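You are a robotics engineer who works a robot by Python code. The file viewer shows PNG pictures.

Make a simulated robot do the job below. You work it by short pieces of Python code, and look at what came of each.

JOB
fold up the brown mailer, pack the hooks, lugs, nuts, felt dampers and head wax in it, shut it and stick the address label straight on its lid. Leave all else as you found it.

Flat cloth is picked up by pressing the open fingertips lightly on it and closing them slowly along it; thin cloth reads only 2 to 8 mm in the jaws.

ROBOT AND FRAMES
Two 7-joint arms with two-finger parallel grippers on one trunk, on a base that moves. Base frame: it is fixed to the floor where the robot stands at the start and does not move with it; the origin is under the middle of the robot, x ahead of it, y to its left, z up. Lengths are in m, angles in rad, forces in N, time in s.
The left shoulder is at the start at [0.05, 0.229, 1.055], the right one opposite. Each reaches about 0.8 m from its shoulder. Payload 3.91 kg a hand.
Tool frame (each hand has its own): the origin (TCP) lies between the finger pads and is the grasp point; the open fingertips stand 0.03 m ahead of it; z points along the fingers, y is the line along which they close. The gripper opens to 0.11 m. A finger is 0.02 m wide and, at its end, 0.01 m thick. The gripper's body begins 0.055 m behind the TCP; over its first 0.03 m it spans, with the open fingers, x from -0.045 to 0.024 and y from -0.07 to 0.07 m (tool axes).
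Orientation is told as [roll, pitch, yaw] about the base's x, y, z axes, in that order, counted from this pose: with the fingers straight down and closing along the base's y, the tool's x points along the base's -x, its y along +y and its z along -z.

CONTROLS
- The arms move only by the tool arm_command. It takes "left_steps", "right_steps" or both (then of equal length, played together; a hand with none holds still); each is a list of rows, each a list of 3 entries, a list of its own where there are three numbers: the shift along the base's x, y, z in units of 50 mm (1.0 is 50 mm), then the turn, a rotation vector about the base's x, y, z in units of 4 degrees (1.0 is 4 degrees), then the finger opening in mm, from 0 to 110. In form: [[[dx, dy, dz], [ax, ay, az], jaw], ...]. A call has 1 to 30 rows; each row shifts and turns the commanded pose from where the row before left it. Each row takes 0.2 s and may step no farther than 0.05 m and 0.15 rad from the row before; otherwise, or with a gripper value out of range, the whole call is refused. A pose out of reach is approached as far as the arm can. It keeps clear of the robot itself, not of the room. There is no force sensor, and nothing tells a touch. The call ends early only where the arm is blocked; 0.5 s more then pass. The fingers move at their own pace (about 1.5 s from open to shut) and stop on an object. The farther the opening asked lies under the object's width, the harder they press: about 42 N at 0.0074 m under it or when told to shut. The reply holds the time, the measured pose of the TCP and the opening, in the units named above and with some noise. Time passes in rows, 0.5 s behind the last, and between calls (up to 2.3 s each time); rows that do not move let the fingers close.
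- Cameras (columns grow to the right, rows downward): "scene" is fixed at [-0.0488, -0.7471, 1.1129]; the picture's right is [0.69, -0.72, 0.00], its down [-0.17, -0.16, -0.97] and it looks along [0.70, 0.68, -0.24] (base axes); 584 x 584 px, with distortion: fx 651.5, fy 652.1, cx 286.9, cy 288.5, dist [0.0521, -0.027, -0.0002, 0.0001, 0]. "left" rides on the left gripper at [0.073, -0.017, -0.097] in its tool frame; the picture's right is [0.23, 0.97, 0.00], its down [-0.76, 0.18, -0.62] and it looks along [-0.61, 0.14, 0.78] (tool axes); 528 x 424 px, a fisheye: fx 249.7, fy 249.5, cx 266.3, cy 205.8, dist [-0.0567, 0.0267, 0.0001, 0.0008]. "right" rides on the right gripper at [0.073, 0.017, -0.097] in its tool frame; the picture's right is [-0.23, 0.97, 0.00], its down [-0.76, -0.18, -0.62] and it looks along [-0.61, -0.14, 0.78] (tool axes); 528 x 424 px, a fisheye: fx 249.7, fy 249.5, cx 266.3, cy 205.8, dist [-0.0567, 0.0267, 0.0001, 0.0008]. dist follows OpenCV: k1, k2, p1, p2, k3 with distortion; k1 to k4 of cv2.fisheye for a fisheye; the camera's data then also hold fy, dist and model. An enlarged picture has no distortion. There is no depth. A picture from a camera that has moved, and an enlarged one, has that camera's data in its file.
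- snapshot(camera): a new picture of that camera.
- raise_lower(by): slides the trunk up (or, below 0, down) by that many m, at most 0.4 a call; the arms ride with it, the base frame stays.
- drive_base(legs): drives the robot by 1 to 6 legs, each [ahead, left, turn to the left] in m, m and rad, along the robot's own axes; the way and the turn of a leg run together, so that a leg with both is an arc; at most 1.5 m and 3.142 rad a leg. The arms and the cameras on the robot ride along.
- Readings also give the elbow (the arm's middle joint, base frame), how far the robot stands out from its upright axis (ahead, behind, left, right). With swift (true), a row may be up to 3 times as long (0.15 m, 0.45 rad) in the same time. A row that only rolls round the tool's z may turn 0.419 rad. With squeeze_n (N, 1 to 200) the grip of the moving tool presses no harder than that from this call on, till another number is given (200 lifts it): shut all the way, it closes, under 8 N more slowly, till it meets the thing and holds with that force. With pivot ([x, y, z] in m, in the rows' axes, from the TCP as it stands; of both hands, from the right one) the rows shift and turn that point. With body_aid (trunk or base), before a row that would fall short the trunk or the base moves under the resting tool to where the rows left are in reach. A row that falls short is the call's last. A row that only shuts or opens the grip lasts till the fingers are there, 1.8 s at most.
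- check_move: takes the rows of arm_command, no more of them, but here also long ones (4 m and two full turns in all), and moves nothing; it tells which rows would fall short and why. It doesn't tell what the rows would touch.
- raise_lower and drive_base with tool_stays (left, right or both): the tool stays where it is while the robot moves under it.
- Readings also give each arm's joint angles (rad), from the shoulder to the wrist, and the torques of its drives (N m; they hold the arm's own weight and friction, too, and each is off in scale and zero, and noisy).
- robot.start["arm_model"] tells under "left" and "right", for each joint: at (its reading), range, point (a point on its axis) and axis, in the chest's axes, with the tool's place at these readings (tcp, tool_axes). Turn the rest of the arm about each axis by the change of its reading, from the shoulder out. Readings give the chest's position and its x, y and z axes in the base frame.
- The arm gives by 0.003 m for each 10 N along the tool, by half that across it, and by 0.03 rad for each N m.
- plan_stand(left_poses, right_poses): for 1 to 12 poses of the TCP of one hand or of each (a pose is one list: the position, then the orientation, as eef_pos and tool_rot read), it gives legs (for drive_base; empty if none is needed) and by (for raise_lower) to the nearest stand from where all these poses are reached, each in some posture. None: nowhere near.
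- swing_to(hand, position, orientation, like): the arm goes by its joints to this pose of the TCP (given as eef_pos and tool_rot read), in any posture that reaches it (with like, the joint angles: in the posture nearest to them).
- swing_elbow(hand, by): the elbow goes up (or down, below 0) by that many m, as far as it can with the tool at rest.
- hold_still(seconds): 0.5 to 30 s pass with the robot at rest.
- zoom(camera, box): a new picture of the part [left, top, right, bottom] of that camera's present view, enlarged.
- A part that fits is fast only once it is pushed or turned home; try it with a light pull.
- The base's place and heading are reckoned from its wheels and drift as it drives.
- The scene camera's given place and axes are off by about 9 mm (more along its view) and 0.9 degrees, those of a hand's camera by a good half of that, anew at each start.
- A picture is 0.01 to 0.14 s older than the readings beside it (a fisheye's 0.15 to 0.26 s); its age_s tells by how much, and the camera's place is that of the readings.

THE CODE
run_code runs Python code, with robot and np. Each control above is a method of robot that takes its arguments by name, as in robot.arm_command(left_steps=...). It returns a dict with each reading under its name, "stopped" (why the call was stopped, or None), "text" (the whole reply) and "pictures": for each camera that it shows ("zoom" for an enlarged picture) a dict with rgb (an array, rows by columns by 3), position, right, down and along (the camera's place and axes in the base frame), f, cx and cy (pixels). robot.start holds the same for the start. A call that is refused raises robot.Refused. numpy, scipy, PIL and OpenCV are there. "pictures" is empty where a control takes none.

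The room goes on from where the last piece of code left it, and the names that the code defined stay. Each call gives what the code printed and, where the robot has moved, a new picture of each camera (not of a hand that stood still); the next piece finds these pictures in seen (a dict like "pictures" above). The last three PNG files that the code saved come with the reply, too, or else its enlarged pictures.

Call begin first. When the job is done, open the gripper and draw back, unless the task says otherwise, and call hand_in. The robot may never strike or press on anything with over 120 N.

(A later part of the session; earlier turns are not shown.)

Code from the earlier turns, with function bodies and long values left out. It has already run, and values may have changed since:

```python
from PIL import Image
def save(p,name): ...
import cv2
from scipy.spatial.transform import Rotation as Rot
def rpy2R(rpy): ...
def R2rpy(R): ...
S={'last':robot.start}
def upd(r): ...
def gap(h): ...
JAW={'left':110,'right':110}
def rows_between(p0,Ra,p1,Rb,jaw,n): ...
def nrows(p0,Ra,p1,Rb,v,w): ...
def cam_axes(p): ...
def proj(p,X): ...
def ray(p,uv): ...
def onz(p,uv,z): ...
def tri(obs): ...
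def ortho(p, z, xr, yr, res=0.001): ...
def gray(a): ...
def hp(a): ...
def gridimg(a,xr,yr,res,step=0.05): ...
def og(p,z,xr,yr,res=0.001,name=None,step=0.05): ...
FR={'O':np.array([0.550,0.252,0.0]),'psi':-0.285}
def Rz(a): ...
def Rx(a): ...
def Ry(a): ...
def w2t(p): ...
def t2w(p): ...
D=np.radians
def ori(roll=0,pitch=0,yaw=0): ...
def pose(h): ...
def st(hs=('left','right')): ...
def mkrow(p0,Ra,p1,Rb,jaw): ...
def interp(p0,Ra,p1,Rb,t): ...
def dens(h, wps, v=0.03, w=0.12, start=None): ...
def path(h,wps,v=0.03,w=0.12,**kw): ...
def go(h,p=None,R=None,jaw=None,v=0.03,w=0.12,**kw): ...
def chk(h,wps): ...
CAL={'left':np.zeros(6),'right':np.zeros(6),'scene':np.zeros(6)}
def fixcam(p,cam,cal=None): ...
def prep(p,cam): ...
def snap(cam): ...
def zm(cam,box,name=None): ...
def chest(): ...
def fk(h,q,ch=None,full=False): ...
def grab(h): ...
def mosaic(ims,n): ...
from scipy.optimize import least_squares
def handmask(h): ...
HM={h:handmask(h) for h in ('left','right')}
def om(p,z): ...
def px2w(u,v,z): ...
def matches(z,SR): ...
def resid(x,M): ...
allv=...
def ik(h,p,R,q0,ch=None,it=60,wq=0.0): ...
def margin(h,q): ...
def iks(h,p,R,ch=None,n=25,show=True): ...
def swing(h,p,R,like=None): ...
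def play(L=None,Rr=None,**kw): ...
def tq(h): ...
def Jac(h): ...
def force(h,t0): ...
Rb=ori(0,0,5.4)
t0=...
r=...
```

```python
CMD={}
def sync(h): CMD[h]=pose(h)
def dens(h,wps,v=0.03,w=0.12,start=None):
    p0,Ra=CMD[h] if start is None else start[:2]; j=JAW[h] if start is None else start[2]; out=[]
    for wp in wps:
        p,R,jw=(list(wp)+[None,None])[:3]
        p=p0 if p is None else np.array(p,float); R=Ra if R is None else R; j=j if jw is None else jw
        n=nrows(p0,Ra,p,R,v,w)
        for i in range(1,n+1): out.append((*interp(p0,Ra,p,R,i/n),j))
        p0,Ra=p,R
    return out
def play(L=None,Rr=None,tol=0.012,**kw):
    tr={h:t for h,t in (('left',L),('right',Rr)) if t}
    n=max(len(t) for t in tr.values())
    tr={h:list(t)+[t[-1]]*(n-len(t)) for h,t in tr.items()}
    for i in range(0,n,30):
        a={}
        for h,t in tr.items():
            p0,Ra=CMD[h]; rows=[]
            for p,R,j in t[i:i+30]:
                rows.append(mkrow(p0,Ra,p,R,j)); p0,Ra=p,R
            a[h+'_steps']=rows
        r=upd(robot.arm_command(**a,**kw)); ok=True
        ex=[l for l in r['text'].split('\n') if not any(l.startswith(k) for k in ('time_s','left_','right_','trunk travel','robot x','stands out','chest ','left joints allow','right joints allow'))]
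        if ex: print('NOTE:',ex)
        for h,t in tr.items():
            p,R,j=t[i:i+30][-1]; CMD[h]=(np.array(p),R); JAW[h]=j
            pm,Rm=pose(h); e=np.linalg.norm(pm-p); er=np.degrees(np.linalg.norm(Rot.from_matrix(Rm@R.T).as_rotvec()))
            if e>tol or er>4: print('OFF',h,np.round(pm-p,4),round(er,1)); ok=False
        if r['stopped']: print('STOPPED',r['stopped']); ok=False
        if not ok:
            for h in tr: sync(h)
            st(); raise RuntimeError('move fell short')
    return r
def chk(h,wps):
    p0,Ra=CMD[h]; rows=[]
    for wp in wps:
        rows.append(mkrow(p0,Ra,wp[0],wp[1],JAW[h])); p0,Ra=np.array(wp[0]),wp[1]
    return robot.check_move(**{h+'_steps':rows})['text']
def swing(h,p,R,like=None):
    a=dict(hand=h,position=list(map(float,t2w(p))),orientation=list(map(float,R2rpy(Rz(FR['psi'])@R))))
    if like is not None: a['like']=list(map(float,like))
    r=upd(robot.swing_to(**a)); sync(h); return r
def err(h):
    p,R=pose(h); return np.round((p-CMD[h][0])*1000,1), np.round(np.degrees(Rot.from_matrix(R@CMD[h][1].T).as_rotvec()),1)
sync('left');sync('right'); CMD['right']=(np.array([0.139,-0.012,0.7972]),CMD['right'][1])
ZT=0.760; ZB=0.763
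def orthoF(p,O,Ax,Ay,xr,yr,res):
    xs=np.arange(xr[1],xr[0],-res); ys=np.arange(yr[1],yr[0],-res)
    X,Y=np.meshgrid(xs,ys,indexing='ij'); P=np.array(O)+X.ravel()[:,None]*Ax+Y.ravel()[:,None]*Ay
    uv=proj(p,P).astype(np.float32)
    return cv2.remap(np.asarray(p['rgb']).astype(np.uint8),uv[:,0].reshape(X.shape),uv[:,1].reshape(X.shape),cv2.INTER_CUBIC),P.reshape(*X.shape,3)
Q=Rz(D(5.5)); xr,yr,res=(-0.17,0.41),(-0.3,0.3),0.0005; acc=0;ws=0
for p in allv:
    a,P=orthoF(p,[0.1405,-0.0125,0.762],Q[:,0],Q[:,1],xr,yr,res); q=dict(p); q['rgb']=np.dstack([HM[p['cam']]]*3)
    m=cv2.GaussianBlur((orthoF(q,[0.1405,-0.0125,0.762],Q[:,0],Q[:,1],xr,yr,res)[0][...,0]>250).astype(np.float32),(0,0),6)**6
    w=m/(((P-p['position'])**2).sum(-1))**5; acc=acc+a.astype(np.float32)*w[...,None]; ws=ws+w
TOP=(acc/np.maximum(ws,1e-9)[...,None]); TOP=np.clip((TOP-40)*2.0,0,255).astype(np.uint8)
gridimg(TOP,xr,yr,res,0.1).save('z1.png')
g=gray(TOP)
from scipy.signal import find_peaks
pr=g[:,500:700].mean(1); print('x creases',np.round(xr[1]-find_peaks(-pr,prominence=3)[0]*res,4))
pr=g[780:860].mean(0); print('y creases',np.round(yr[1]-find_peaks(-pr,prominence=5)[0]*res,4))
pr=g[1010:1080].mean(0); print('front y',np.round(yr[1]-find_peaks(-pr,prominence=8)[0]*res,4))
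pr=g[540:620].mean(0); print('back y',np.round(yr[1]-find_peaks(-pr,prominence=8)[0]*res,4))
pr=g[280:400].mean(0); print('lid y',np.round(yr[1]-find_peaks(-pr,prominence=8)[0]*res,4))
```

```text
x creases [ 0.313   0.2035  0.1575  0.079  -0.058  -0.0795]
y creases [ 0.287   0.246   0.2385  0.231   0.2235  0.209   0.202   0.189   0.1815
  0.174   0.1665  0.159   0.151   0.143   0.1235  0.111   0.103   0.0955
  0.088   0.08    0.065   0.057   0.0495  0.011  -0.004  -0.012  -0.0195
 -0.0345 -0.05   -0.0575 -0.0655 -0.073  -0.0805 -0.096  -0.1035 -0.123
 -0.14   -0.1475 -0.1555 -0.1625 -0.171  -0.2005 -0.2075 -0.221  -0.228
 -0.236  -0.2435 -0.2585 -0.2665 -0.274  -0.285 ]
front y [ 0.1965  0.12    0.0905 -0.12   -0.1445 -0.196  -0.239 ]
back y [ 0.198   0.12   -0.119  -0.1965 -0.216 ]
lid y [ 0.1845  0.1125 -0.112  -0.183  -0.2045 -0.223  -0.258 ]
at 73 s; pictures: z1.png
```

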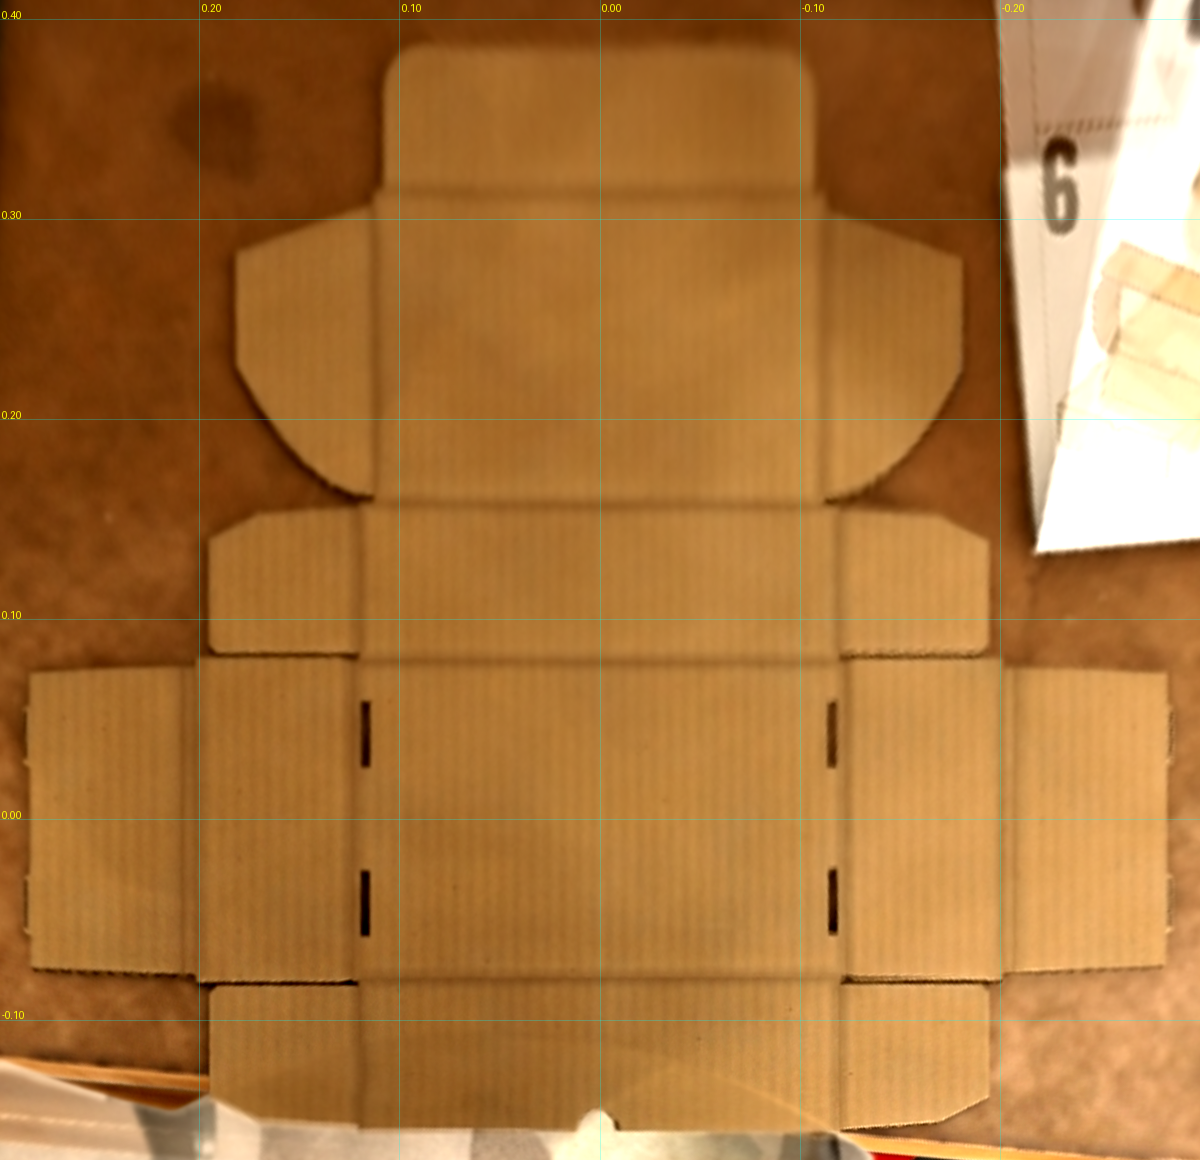

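```python
BX={'x':0.1405,'y':-0.0125,'yaw':5.5,'z':0.7615,'roll':0,'pitch':0}
ANG={k:0. for k in 'F B lid tuck eFL eFR eBL eBR sL sR bL bR iL iR dL dR'.split()}
HX,HY=0.0793,0.1233
def T4(R=np.eye(3),t=(0,0,0)):
    M=np.eye(4);M[:3,:3]=R;M[:3,3]=t;return M
def child(M,pt,dirn,a):
    # child frame: x outwards from crease, y along crease, z inner face
    return M@T4(Rz(D(dirn)),(*pt,0))@T4(Ry(-D(a)))
def frames(bx=None,an=None):
    bx={**BX,**(bx or {})}; an={**ANG,**(an or {})}
    Fm={'base':T4(Rot.from_euler('xyz',D([bx['roll'],bx['pitch'],bx['yaw']])).as_matrix(),(bx['x'],bx['y'],bx['z']))}
    b=Fm['base']; Fm['F']=child(b,(-HX,0),180,an['F']); Fm['B']=child(b,(HX,0),0,an['B'])
    Fm['lid']=child(Fm['B'],(0.0785,0),0,an['lid']); Fm['tuck']=child(Fm['lid'],(0.1555,0),0,an['tuck'])
    for n,s in (('L',1),('R',-1)):
        Fm['eF'+n]=child(Fm['F'],(0,-s*0.12),-s*90,an['eF'+n]); Fm['eB'+n]=child(Fm['B'],(0,s*0.12),s*90,an['eB'+n])
        Fm['d'+n]=child(Fm['lid'],(0,s*0.112),s*90,an['d'+n])
        Fm['s'+n]=child(b,(0,s*HY),s*90,an['s'+n]); Fm['b'+n]=child(Fm['s'+n],(0.078,0),0,an['b'+n]); Fm['i'+n]=child(Fm['b'+n],(0.007,0),0,an['i'+n])
    return Fm
def rect(l,w): return [(0,-w),(l,-w),(l,w),(0,w)]
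ear=np.array([(0,.003),(.075,.003),(.075,.060),(.05,.072),(0,.075)]); dust=np.array([(0,.002),(.015,.005),(.04,.024),(.07,.068),(.07,.125),(0,.149)])
POLY={'base':[(-HX,-HY),(HX,-HY),(HX,HY),(-HX,HY)],'F':rect(.076,.12),'B':rect(.0785,.12),'lid':rect(.1555,.112),'tuck':[(0,-.108),(.058,-.108),(.07,-.103),(.074,-.092),(.074,.092),(.07,.103),(.058,.108),(0,.108)],
 'eFL':ear,'eFR':ear*[1,-1],'eBL':ear*[1,-1],'eBR':ear,'dL':dust*[1,-1],'dR':dust}
for n in 'LR': POLY['s'+n]=rect(.078,.08); POLY['b'+n]=rect(.007,.076); POLY['i'+n]=[(0,-.076),(.0755,-.073),(.0755,.073),(0,.076)]
def ptf(M,xy,z=0):
    xy=np.atleast_2d(np.array(xy,float)); return np.c_[xy,np.full(len(xy),z)]@M[:3,:3].T+M[:3,3]
def polys(bx=None,an=None):
    Fm=frames(bx,an); return {k:ptf(Fm[k],POLY[k]) for k in POLY}
def drawline(im,p,a,b,col,sc=1):
    P=np.linspace(a,b,12); 
    if ((P-p['position'])@p['along']).min()<0.01: return
    uv=(proj(p,P)+0.5)*sc-0.5; cv2.polylines(im,[np.round(np.clip(uv,-3000,3000)*8).astype(np.int32)],False,col,1,cv2.LINE_AA,3)
def overlay(p,bx=None,an=None,sc=1,only=None,gain=1.0):
    im=np.clip(np.asarray(p['rgb'])*gain,0,255).astype(np.uint8)
    im=cv2.resize(im,None,fx=sc,fy=sc,interpolation=cv2.INTER_CUBIC) if sc!=1 else im.copy()
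    for k,P in polys(bx,an).items():
        if only and k not in only: continue
        for i in range(len(P)): drawline(im,p,P[i-1],P[i],(0,255,255) if k[0]!='e' else (255,0,255),sc)
    return im
go('right',[0.139,-0.012,0.7885],v=0.01)
go('right',[0.0985,0.02,0.7885],ori(0,0,-0.1),v=0.006,w=0.02); print(err('right'))
go('right',[0.0985,0.02,0.80],v=0.01)
go('right',[0.06,-0.03,0.99],ori(0,-5,15))
BX.update(x=0.1,y=0.02,yaw=0)
robot.hold_still(seconds=0.5); p=snap('right'); Image.fromarray(overlay(p,sc=2)).save('z1.png')
ps=zm('scene',[70,250,330,510]); Image.fromarray(overlay(ps,sc=2)).save('z2.png')
```

```text
(array([0.4, 1.6, 3.7]), array([ 0. ,  0.1, -0. ]))
at 79 s; pictures: scene, right, z1.png, z2.png
```

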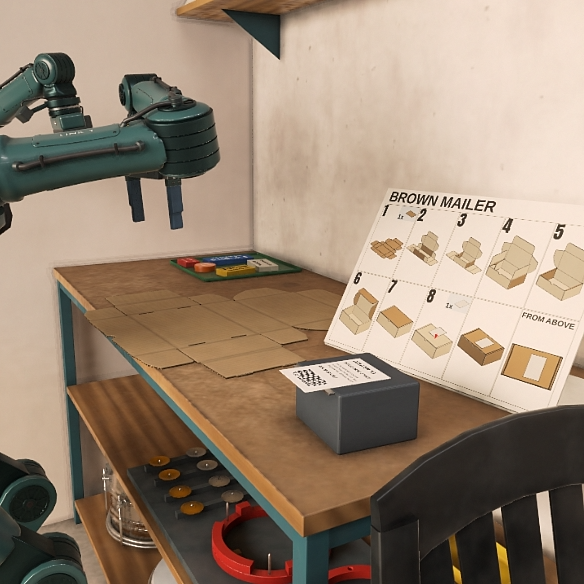

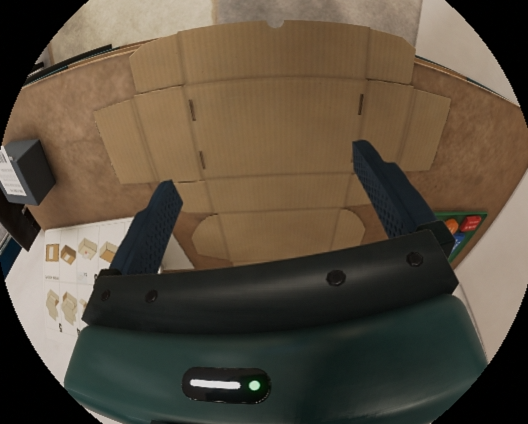

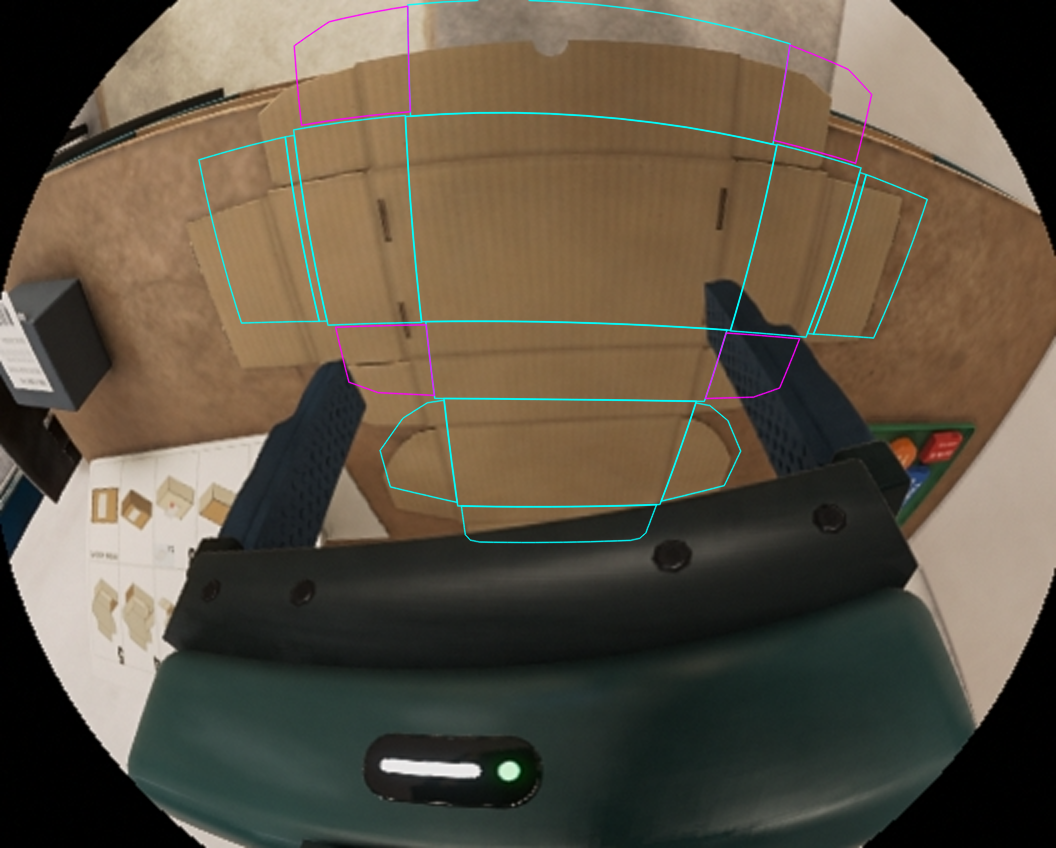

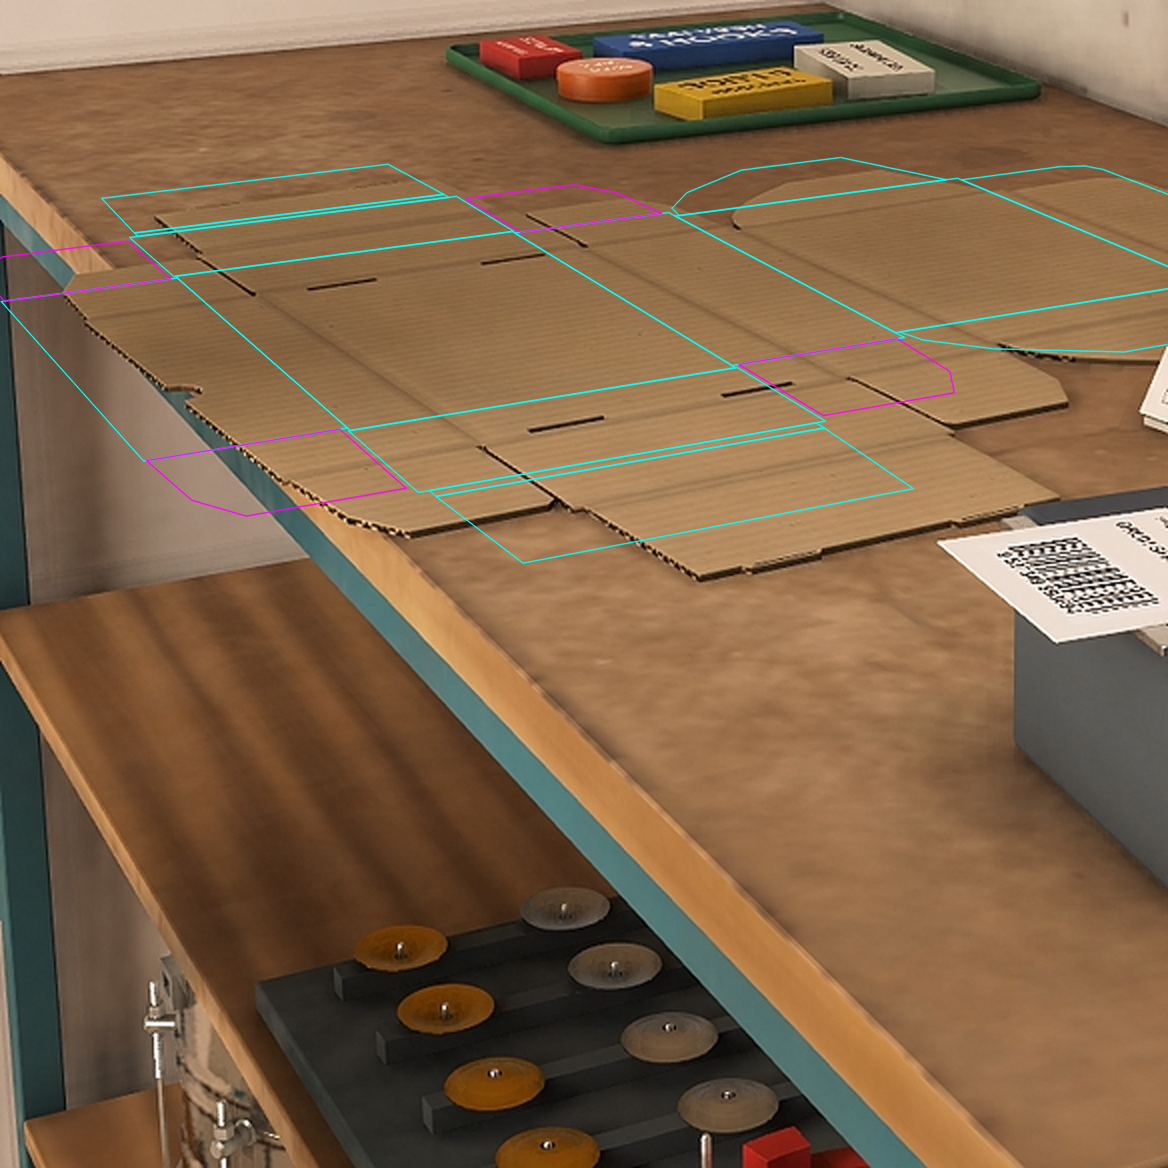

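```python
st()
def fit(obs,free,verbose=True,apply=True,prior=None):
    # obs: (picture,panel,(x,y[,z]),(u,v))
    def un(x):
        bx={k:(v/1000 if k in 'xyz' else v) for k,v in zip(free,x) if k in BX}; an={k:v for k,v in zip(free,x) if k in ANG}; return bx,an
    x0=np.array([(BX[k]*(1000 if k in 'xyz' else 1)) if k in BX else ANG[k] for k in free],float)
    def f(x):
        Fm=frames(*un(x)); out=[]
        for p,k,xy,uv in obs:
            X=ptf(Fm[k],xy[:2],xy[2] if len(xy)>2 else 0)[0]; d=ray(p,uv)[0]; v=X-p['position']; out.append((v-d*(v@d))*1000)
        return np.r_[np.concatenate(out),(x-x0)*0.01]
    s=least_squares(f,x0,loss='soft_l1',f_scale=2); bx,an=un(s.x)
    if verbose: print({k:round(float(v),4) for k,v in bx.items()},{k:round(float(v),1) for k,v in an.items()},'res mm',np.round(np.linalg.norm(f(s.x)[:3*len(obs)].reshape(-1,3),axis=1),1))
    if apply: BX.update(bx);ANG.update(an)
def U(u,v,sc=2,ox=0,oy=0): return ((u-ox+0.5)/sc-0.5,(v-oy+0.5)/sc-0.5)
fit([(p,'base',(-.042,-.1167),U(384,220)),(p,'base',(.042,-.1167),U(404,319)),(p,'base',(-.042,.1167),U(722,208)),(p,'F',(.076,.12),U(355,64)),(p,'F',(.076,-.12),U(739,55)),(p,'iR',(.0755,-.073),U(188,224)),(p,'iL',(.0755,.073),U(901,197))],['x','y','yaw'])
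Fm=frames()
obs=[('base',(-.042,-.1167),U(566,424)),('base',(.042,-.1167),U(757,389)),('base',(-.042,.1167),U(342,284)),('base',(.042,.1167),U(513,259)),('iR',(.0755,-.073),U(700,578)),('iL',(.0755,.073),U(157,219)),('eBR',(.075,.060),U(1067,404)),('eFR',(.075,-.060),U(408,535))]
XS=[ptf(Fm[k],xy)[0] for k,xy,uv in obs]
def f(c):
    q=fixcam(ps,'scene',c); return np.r_[(proj(q,XS)-np.array([o[2] for o in obs])).ravel(),c[:3]/0.012,c[3:]/0.015]
s=least_squares(f,np.zeros(6)); print(np.round(s.x,4),np.round(f(s.x),1)); CAL['scene']=s.x
Image.fromarray(overlay(p,sc=2)).save('z1.png')
```

```text
left [-0.0019  0.2975  1.0489] [ 0.2 -9.9  0.2] gap 0.1099 q [ 1.98  1.26 -1.36  2.17  1.89 -1.89  0.96] el [-0.19  0.52  1.11]
right [ 0.0582 -0.0304  0.9922] [ 0.2 -4.8 15.2] gap 0.1101 q [ 1.74  0.38 -1.36  1.84  1.71 -1.76  1.23] el [ 0.01 -0.33  1.11]
t 78.7 stopped None chest [-0.3368 -0.0042  1.0599]
{'x': 0.1272, 'y': -0.0028, 'yaw': 4.3953} {} res mm [0.4 1.1 0.8 0.4 0.3 2.5 1.5]
[ 0.0125 -0.0082 -0.0144 -0.0002 -0.0143 -0.01  ] [ 0.2  1.   0.1  0.8 -0.1  1.   0.3  0.5 -0.6 -0.6 -0.8 -1.4  0.5 -0.9
  0.3 -0.3  1.  -0.7 -1.2 -0.  -1.  -0.7]
at 79 s; pictures: z1.png
```

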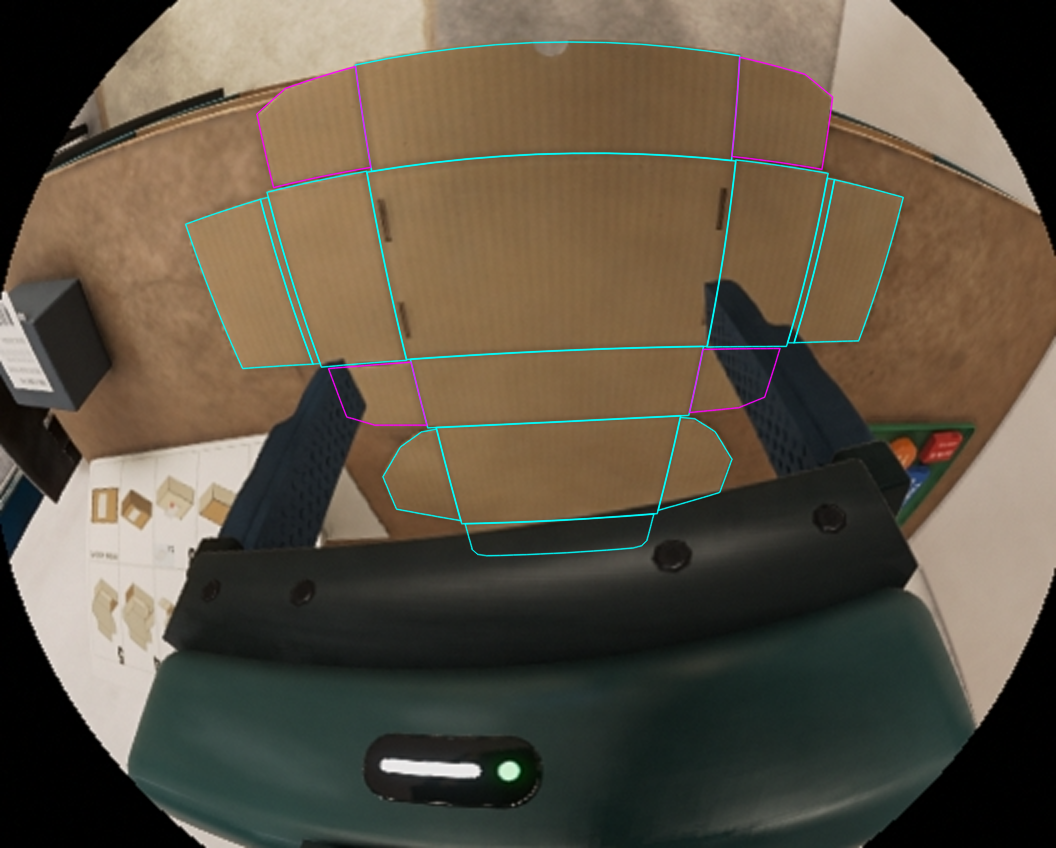

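```python
def gboxes(h,g):
    g=g/2000; s=-1 if h=='left' else 1
    B={}
    for n,k in (('+',1),('-',-1)):
        B['tip'+n]=([-.01,.01],sorted([k*g,k*(g+.01)]),[0,.03]); B['fin'+n]=([-.011,.011],sorted([k*g,k*(g+.015)]),[-.055,0])
    B['body']=([-.045,.024],[-.07,.07],[-.085,-.055]); B['hous']=([-.045,.035],[-.07,.07],[-.12,-.085])
    B['wrist']=([-.042,.042],[-.042,.042],[-.235,-.12]); B['cam']=([.06,.108],[s*.02-.024,s*.02+.024],[-.135,-.085])
    return B
import itertools
def drawgrip(im,p,h,pr=None,g=None,sc=1,col=(255,255,0)):
    P,R=pose(h) if pr is None else pr; g=gap(h)*1000 if g is None else g
    for k,b in gboxes(h,g).items():
        C=np.array(list(itertools.product(*b)))@R.T+P
        for i in range(8):
            for m in (1,2,4):
                if not i&m: drawline(im,p,C[i],C[i|m],col,sc)
    return im
go('right',[0.08,-0.15,0.90],ori(0,0,45))
ps=zm('scene',[130,90,400,360]); im=overlay(ps,sc=2); Image.fromarray(drawgrip(im,ps,'right',sc=2)).save('z1.png'); st()
```

```text
left [-0.002   0.2974  1.049 ] [ 0.1 -9.9  0.2] gap 0.1099 q [ 1.98  1.26 -1.36  2.17  1.89 -1.89  0.96] el [-0.19  0.52  1.11]
right [ 0.0793 -0.1493  0.8996] [ 0.5 -0.1 45. ] gap 0.1101 q [ 1.52  0.74 -1.42  1.95  1.59 -1.7   0.44] el [-0.04 -0.42  1.05]
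t 80.8 stopped None chest [-0.3369 -0.0041  1.0599]
at 81 s; pictures: scene, right, z1.png
```

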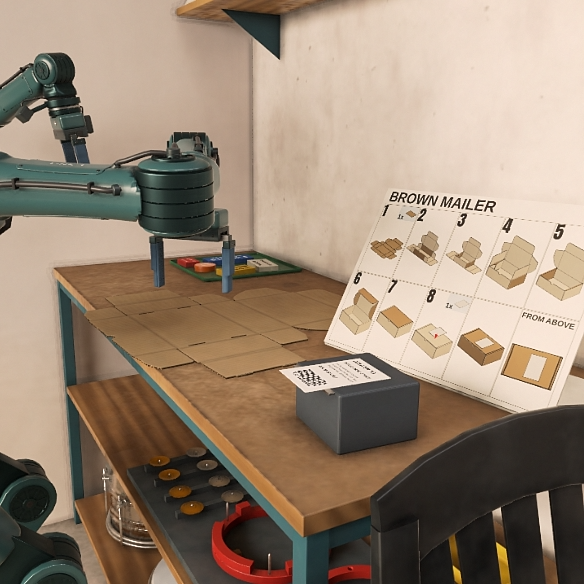

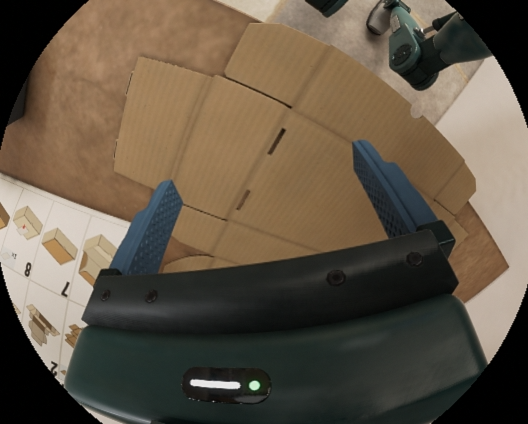

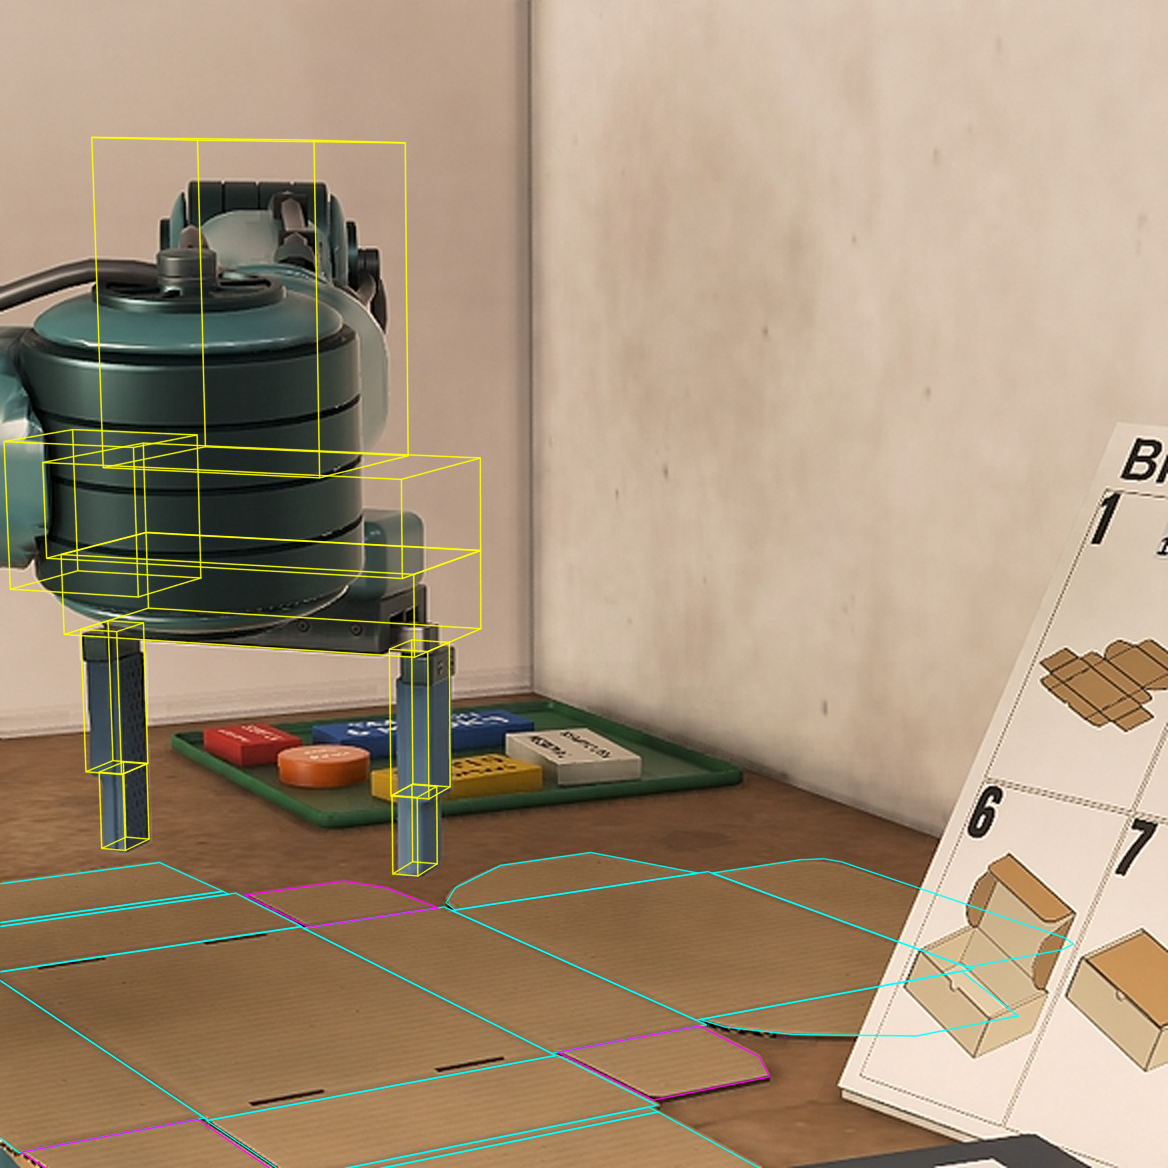

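```python
def lift(by,**kw):
    r=upd(robot.raise_lower(by=by,**kw)); sync('left');sync('right'); return r
lift(0.09); st()
def tipP(tip,R,off=(0,0,0.03)): return np.array(tip)-R@np.array(off)
def Bp(x,y,z=0): 
    M=frames()['base']; return M[:3,:3]@np.array([x,y,z])+M[:3,3]
def Bo(roll=0,pitch=0,yaw=0): return Rz(D(BX['yaw']))@ori(roll,pitch,yaw)
Rh=Bo(0,0,70); ph=Bp(0.03,-0.075,0.0015)
print(chk('right',[(tipP(ph+[0,0,.05],Rh),Rh),(tipP(ph,Rh),Rh)]))
Rs=Bo(0,-45,0)
wp=[(tipP(Bp(-0.19,0.10,0.08),Rs),Rs),(tipP(Bp(-0.19,0.10,-0.03),Rs),Rs),(tipP(Bp(-0.14,0.10,-0.03),Rs),Rs),(tipP(Bp(-0.14,0.10,0.02),Rs),Rs),(tipP(Bp(-0.05,0.10,0.04),Rs),Rs)]
print(chk('left',wp))
```

```text
left [-0.0018  0.2974  1.1385] [ 0.2 -9.7  0.3] gap 0.1099 q [ 1.99  1.26 -1.36  2.17  1.9  -1.89  0.96] el [-0.19  0.52  1.19]
right [ 0.0813 -0.149   0.9881] [ 0.3  0.1 45. ] gap 0.1101 q [ 1.54  0.74 -1.43  1.95  1.6  -1.69  0.44] el [-0.04 -0.42  1.14]
t 82.5 stopped None chest [-0.3376 -0.0043  1.1491]
every row is in reach
left hand would fall short: row 1, 2, 3, 4, 5 (row 1: joint 4 at its end (1 is at the shoulder); short by 0.269 m and 0.454 rad; another posture of the arm reaches the last pose; with body_aid the robot looks for a place from which the rows are in reach)
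at 83 s; pictures: scene, right, left
```

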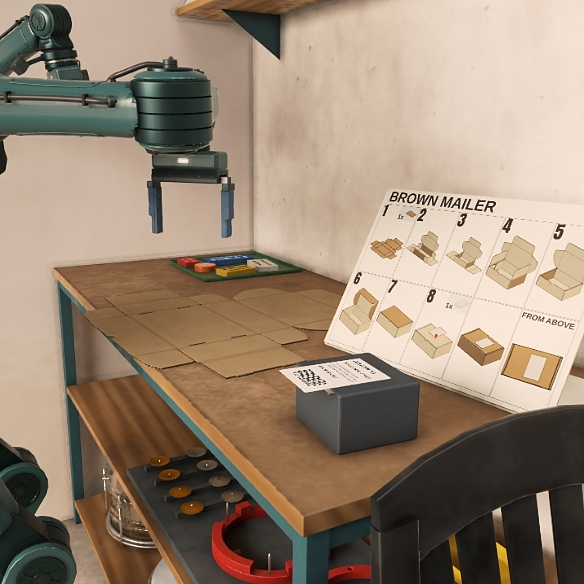

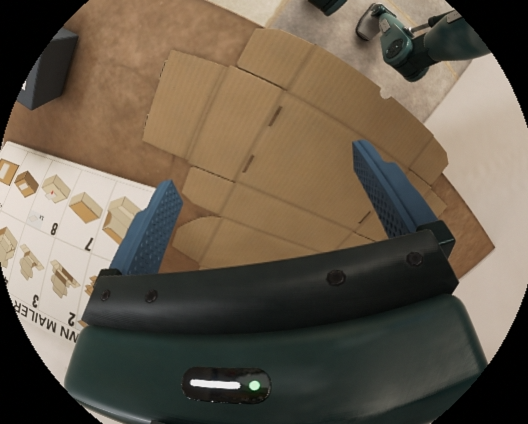

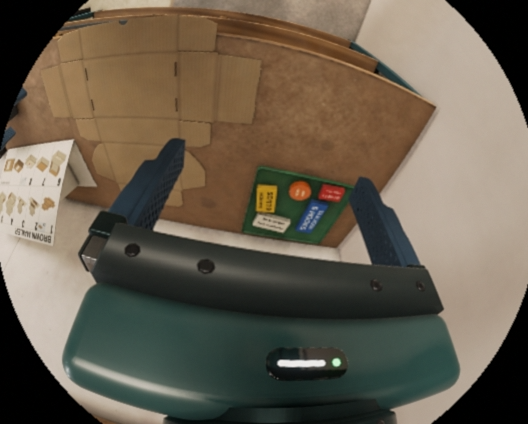

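```python
wp0=[(np.array([0.05,0.17,0.87]),Bo(0,-20,0))]
wp=[(tipP(Bp(-0.19,0.10,0.04),Rs),Rs),(tipP(Bp(-0.19,0.10,-0.03),Rs),Rs),(tipP(Bp(-0.14,0.10,-0.03),Rs),Rs),(tipP(Bp(-0.14,0.10,0.02),Rs),Rs),(tipP(Bp(-0.05,0.10,0.04),Rs),Rs)]
print(chk('left',wp0+wp))
for w_ in wp[:2]: iks('left',*w_,n=15,show=4); print()
```

```text
left hand would fall short: row 2, 3 (row 2: the arm would meet the robot's body; short by 0.043 m and 0.105 rad; another posture of the arm reaches the last pose; with body_aid the robot looks for a place from which the rows are in reach)
0.1 [ 0.07  0.49 -1.35  2.41 -0.63 -1.79  1.26] el [-0.27  0.35  0.87]
0.1 [-0.77 -0.04 -0.7   2.41 -0.89 -1.07  0.55] el [-0.49  0.2   0.92]
0.1 [-0.6   0.14 -0.82  2.41 -0.87 -1.27  0.72] el [-0.45  0.25  0.89]
0.1 [-0.36  0.33 -1.    2.41  2.34  1.5  -2.21] el [-0.39  0.31  0.87]

0.31 [-0.63  0.16 -0.72  2.2  -0.87 -1.06  0.87] el [-0.46  0.26  0.89]
0.31 [ 0.16  0.55 -1.49  2.2  -0.59 -1.65  1.51] el [-0.25  0.37  0.88]
0.31 [-0.38  0.37 -0.96  2.2   2.34  1.31 -2.03] el [-0.39  0.32  0.87]
0.21 [-0.87 -0.19 -0.49  2.2  -0.85 -0.73  0.51] el [-0.51  0.15  0.94]
at 83 s; pictures: scene
```

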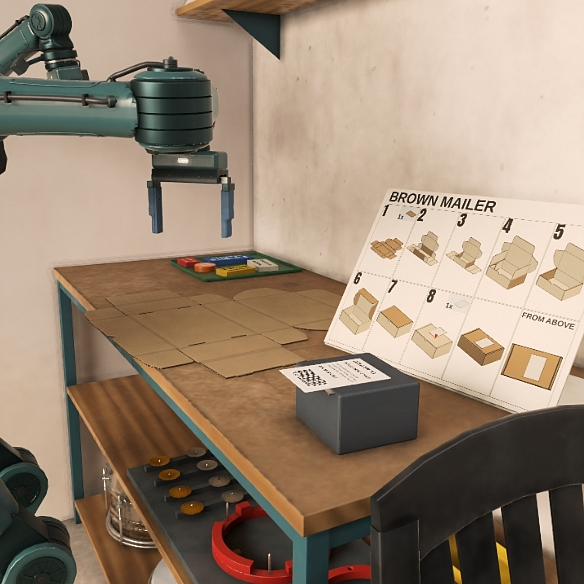

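```python
for o in [(0,-35,0),(0,-45,-35),(0,-40,-20)]:
    Rs=Bo(*o)
    wp=[(tipP(Bp(-0.175,0.09,0.03),Rs),Rs),(tipP(Bp(-0.18,0.09,-0.045),Rs),Rs),(tipP(Bp(-0.14,0.09,-0.045),Rs),Rs),(tipP(Bp(-0.14,0.09,0.02),Rs),Rs),(tipP(Bp(-0.05,0.09,0.04),Rs),Rs)]
    print(o,chk('left',wp0+wp))
```

```text
(0, -35, 0) every row is in reach
(0, -45, -35) every row is in reach
(0, -40, -20) left hand would fall short: row 2 (row 2: the arm would meet the robot's body; short by 0.008 m and 0.017 rad; another posture of the arm reaches the last pose; with body_aid the robot looks for a place from which the rows are in reach)
at 83 s; pictures: scene
```

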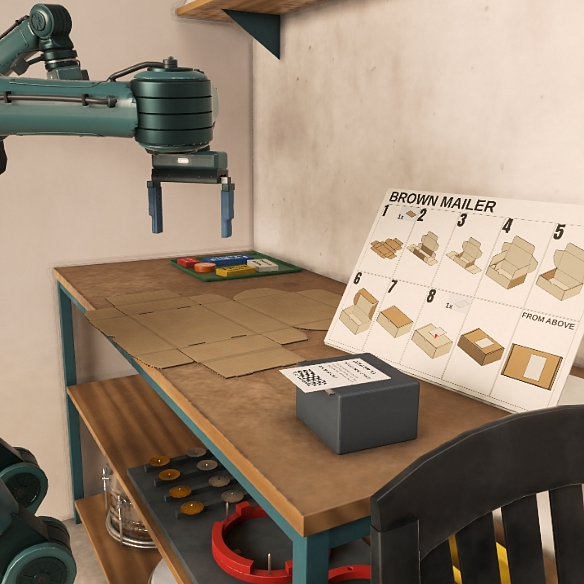

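```python
def tip(h,t,R=None,jaw=None,**kw):
    R=CMD[h][1] if R is None else R
    return go(h,tipP(t,R),R,jaw,**kw)
def look(box=(70,200,330,460),hs=(),sc=2,ov=False,name='z1.png'):
    global ps
    ps=zm('scene',box)
    im=overlay(ps,sc=sc,only=None if ov else ['x'])
    for h in hs: drawgrip(im,ps,h,sc=sc)
    Image.fromarray(im).save(name)
Rh=Bo(0,0,70); ph=Bp(0.02,-0.075,0.0015)
tip('right',ph+[0,0,0.04],Rh,0); tip('right',ph+[0,0,0.006],v=0.01); tip('right',ph+[0,0,-0.007],v=0.005)
Rs=Bo(0,-35,0)
go('left',*wp0[0],0)
path('left',[(tipP(Bp(-0.178,0.09,0.03),Rs),Rs),(tipP(Bp(-0.18,0.09,-0.048),Rs),Rs),(tipP(Bp(-0.141,0.09,-0.048),Rs),Rs)],v=0.02)
print(err('left'),err('right'))
tl=tq('left')
tip('left',Bp(-0.141,0.09,0.012),v=0.008); print(err('left'),force('left',tl))
look()
```

```text
NOTE: ["left hand out of reach, approached as far as the arm can: row 9 (row 9: the arm would meet the robot's body; short by 0.007 m and 0.017 rad)"]
OFF left [-0.0321  0.0024  0.0823] 0.5
left [-0.0695  0.0773  0.8204] [  0.2 -34.5   4.4] gap 0.0001 q [ 1.08  0.4  -2.    2.39  0.31 -1.85  2.11] el [-0.04  0.33  1.01]
right [ 0.1516 -0.0774  0.7921] [-0.2  0.1 74.7] gap 0.0 q [ 1.25  0.37 -1.64  1.4   1.31 -1.34 -0.22] el [-0.   -0.32  1.06]
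t 91.2 stopped None chest [-0.3379 -0.0036  1.1507]
Traceback (most recent call last):
  File "code24", line 15, in <module>
    path('left',[(tipP(Bp(-0.178,0.09,0.03),Rs),Rs),(tipP(Bp(-0.18,0.09,-0.048),Rs),Rs),(tipP(Bp(-0.141,0.09,-0.048),Rs),Rs)],v=0.02)
    ~~~~^^^^^^^^^^^^^^^^^^^^^^^^^^^^^^^^^^^^^^^^^^^^^^^^^^^^^^^^^^^^^^^^^^^^^^^^^^^^^^^^^^^^^^^^^^^^^^^^^^^^^^^^^^^^^^^^^^^^^^^^^^^^^
  File "code10", line 47, in path
    t=dens(h,wps,v,w); return play(t,None,**kw) if h=='left' else play(None,t,**kw)
                              ~~~~^^^^^^^^^^^^^
  File "code17", line 34, in play
    st(); raise RuntimeError('move fell short')
          ^^^^^^^^^^^^^^^^^^^^^^^^^^^^^^^^^^^^^
RuntimeError: move fell short
at 91 s; pictures: scene, right, left
```

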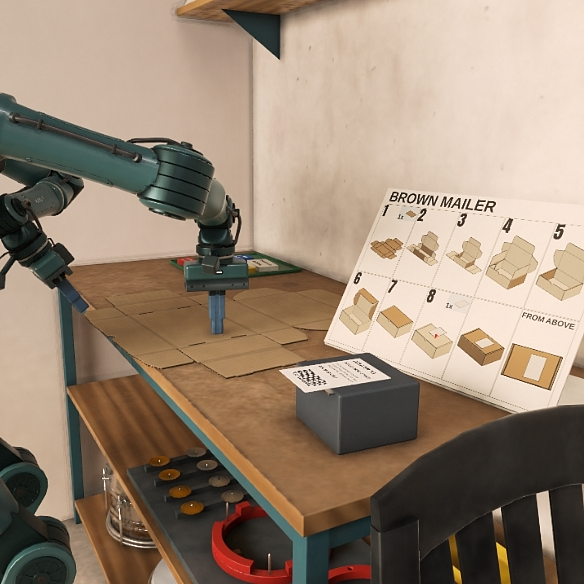

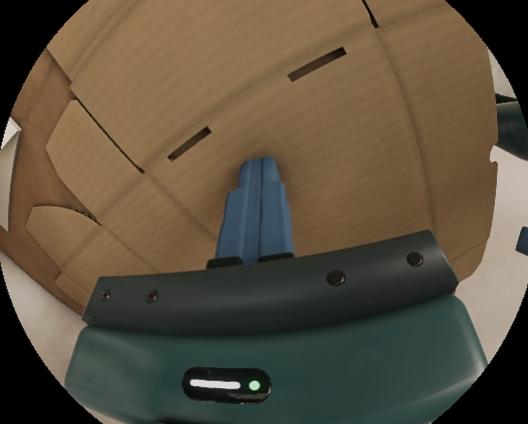

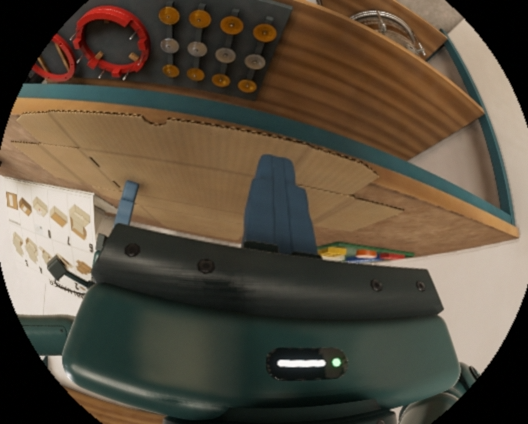

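```python
def chkd(h,wps,v=0.03,w=0.12):
    t=dens(h,wps,v,w)
    while len(t)>30: v*=1.3;w*=1.3;t=dens(h,wps,v,w)
    return chk(h,t)
Rs=Bo(0,-42,-45)
wp=[(tipP(Bp(-0.178,0.095,0.03),Rs),Rs),(tipP(Bp(-0.178,0.095,-0.048),Rs),Rs),(tipP(Bp(-0.143,0.095,-0.048),Rs),Rs)]
t=chkd('left',wp+[(tipP(Bp(-0.143,0.095,0.012),Rs),Rs),(tipP(Bp(-0.06,0.095,0.05),Rs),Rs)]); print(t)
if t.startswith('every'):
    path('left',wp,v=0.02); print(err('left'),err('right'))
    tl=tq('left')
    tip('left',Bp(-0.143,0.095,0.012),v=0.008); print(err('left'),force('left',tl))
    look((20,200,280,460))
```

```text
left hand would fall short: row 1, 2, 3, 4, 5, 6, 7 (row 1: the arm would meet the robot's body; short by 0.002 m and 0.087 rad; another posture of the arm reaches the last pose; with body_aid the robot looks for a place from which the rows are in reach)
at 91 s; pictures: scene
```

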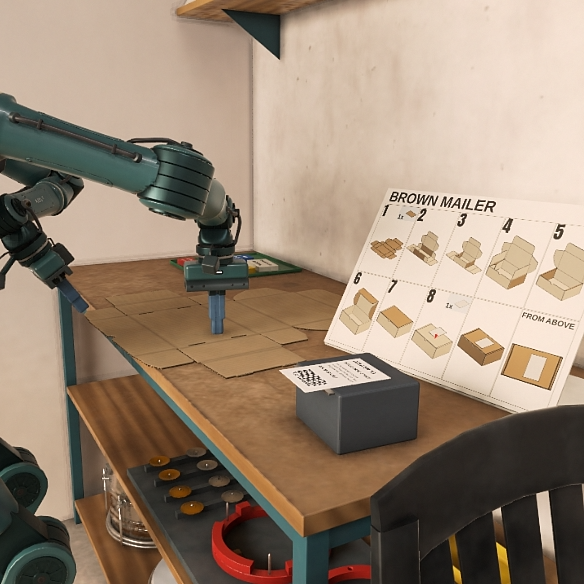

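```python
for o in [(0,-42,-45),(0,-35,-35),(0,-28,0),(20,-30,0),(-20,-30,0),(-30,-30,0)]:
    Rs=Bo(*o)
    wp=[(tipP(Bp(-0.12,0.11,0.04),CMD['left'][1]),CMD['left'][1]),(tipP(Bp(-0.12,0.11,0.04),Rs),Rs),(tipP(Bp(-0.176,0.095,0.025),Rs),Rs),(tipP(Bp(-0.176,0.095,-0.048),Rs),Rs),(tipP(Bp(-0.143,0.095,-0.048),Rs),Rs)]
    t=chkd('left',wp+[(tipP(Bp(-0.143,0.095,0.012),Rs),Rs),(tipP(Bp(-0.06,0.095,0.05),Rs),Rs)]); print(o,np.round(Rs[:,2],2),t[:200])
```

```text
(0, -42, -45) [ 0.51 -0.44 -0.74] every row is in reach
(0, -35, -35) [ 0.49 -0.29 -0.82] every row is in reach
(0, -28, 0) [ 0.47  0.04 -0.88] every row is in reach
(20, -30, 0) [ 0.44  0.38 -0.81] every row is in reach
(-20, -30, 0) [ 0.49 -0.31 -0.81] every row is in reach
(-30, -30, 0) [ 0.47 -0.47 -0.75] every row is in reach
at 91 s; pictures: scene
```

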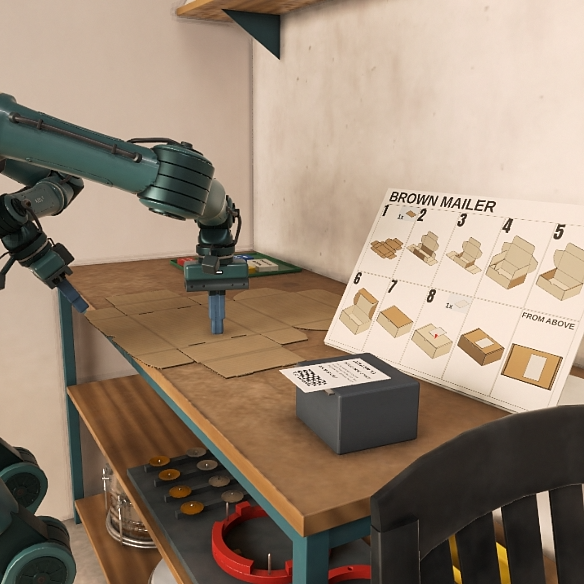

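```python
Rs=Bo(-25,-33,0)
wp=[(tipP(Bp(-0.12,0.11,0.04),CMD['left'][1]),CMD['left'][1]),(tipP(Bp(-0.12,0.11,0.04),Rs),Rs),(tipP(Bp(-0.176,0.08,0.025),Rs),Rs),(tipP(Bp(-0.176,0.08,-0.05),Rs),Rs),(tipP(Bp(-0.143,0.08,-0.05),Rs),Rs)]
t=chkd('left',wp+[(tipP(Bp(-0.143,0.08,0.012),Rs),Rs),(tipP(Bp(-0.06,0.08,0.05),Rs),Rs)]); print(t)
if t.startswith('every'):
    path('left',wp,v=0.02); print(err('left'),err('right'))
    tl=tq('left')
    tip('left',Bp(-0.143,0.08,0.014),v=0.008); print(err('left'),force('left',tl))
    look((20,200,280,460))
```

```text
every row is in reach
(array([ 1.9, -1.2, -0.4]), array([-0.1, -0.2,  0. ])) (array([-1.2, -1.4,  6.1]), array([-0.1, -0.2,  0.3]))
(array([-0.1, -0. , -2.5]), array([-0.1, -0. , -0. ])) [ 2.70976833 -0.59417984  4.68857191]
at 97 s; pictures: scene, left, z1.png
```

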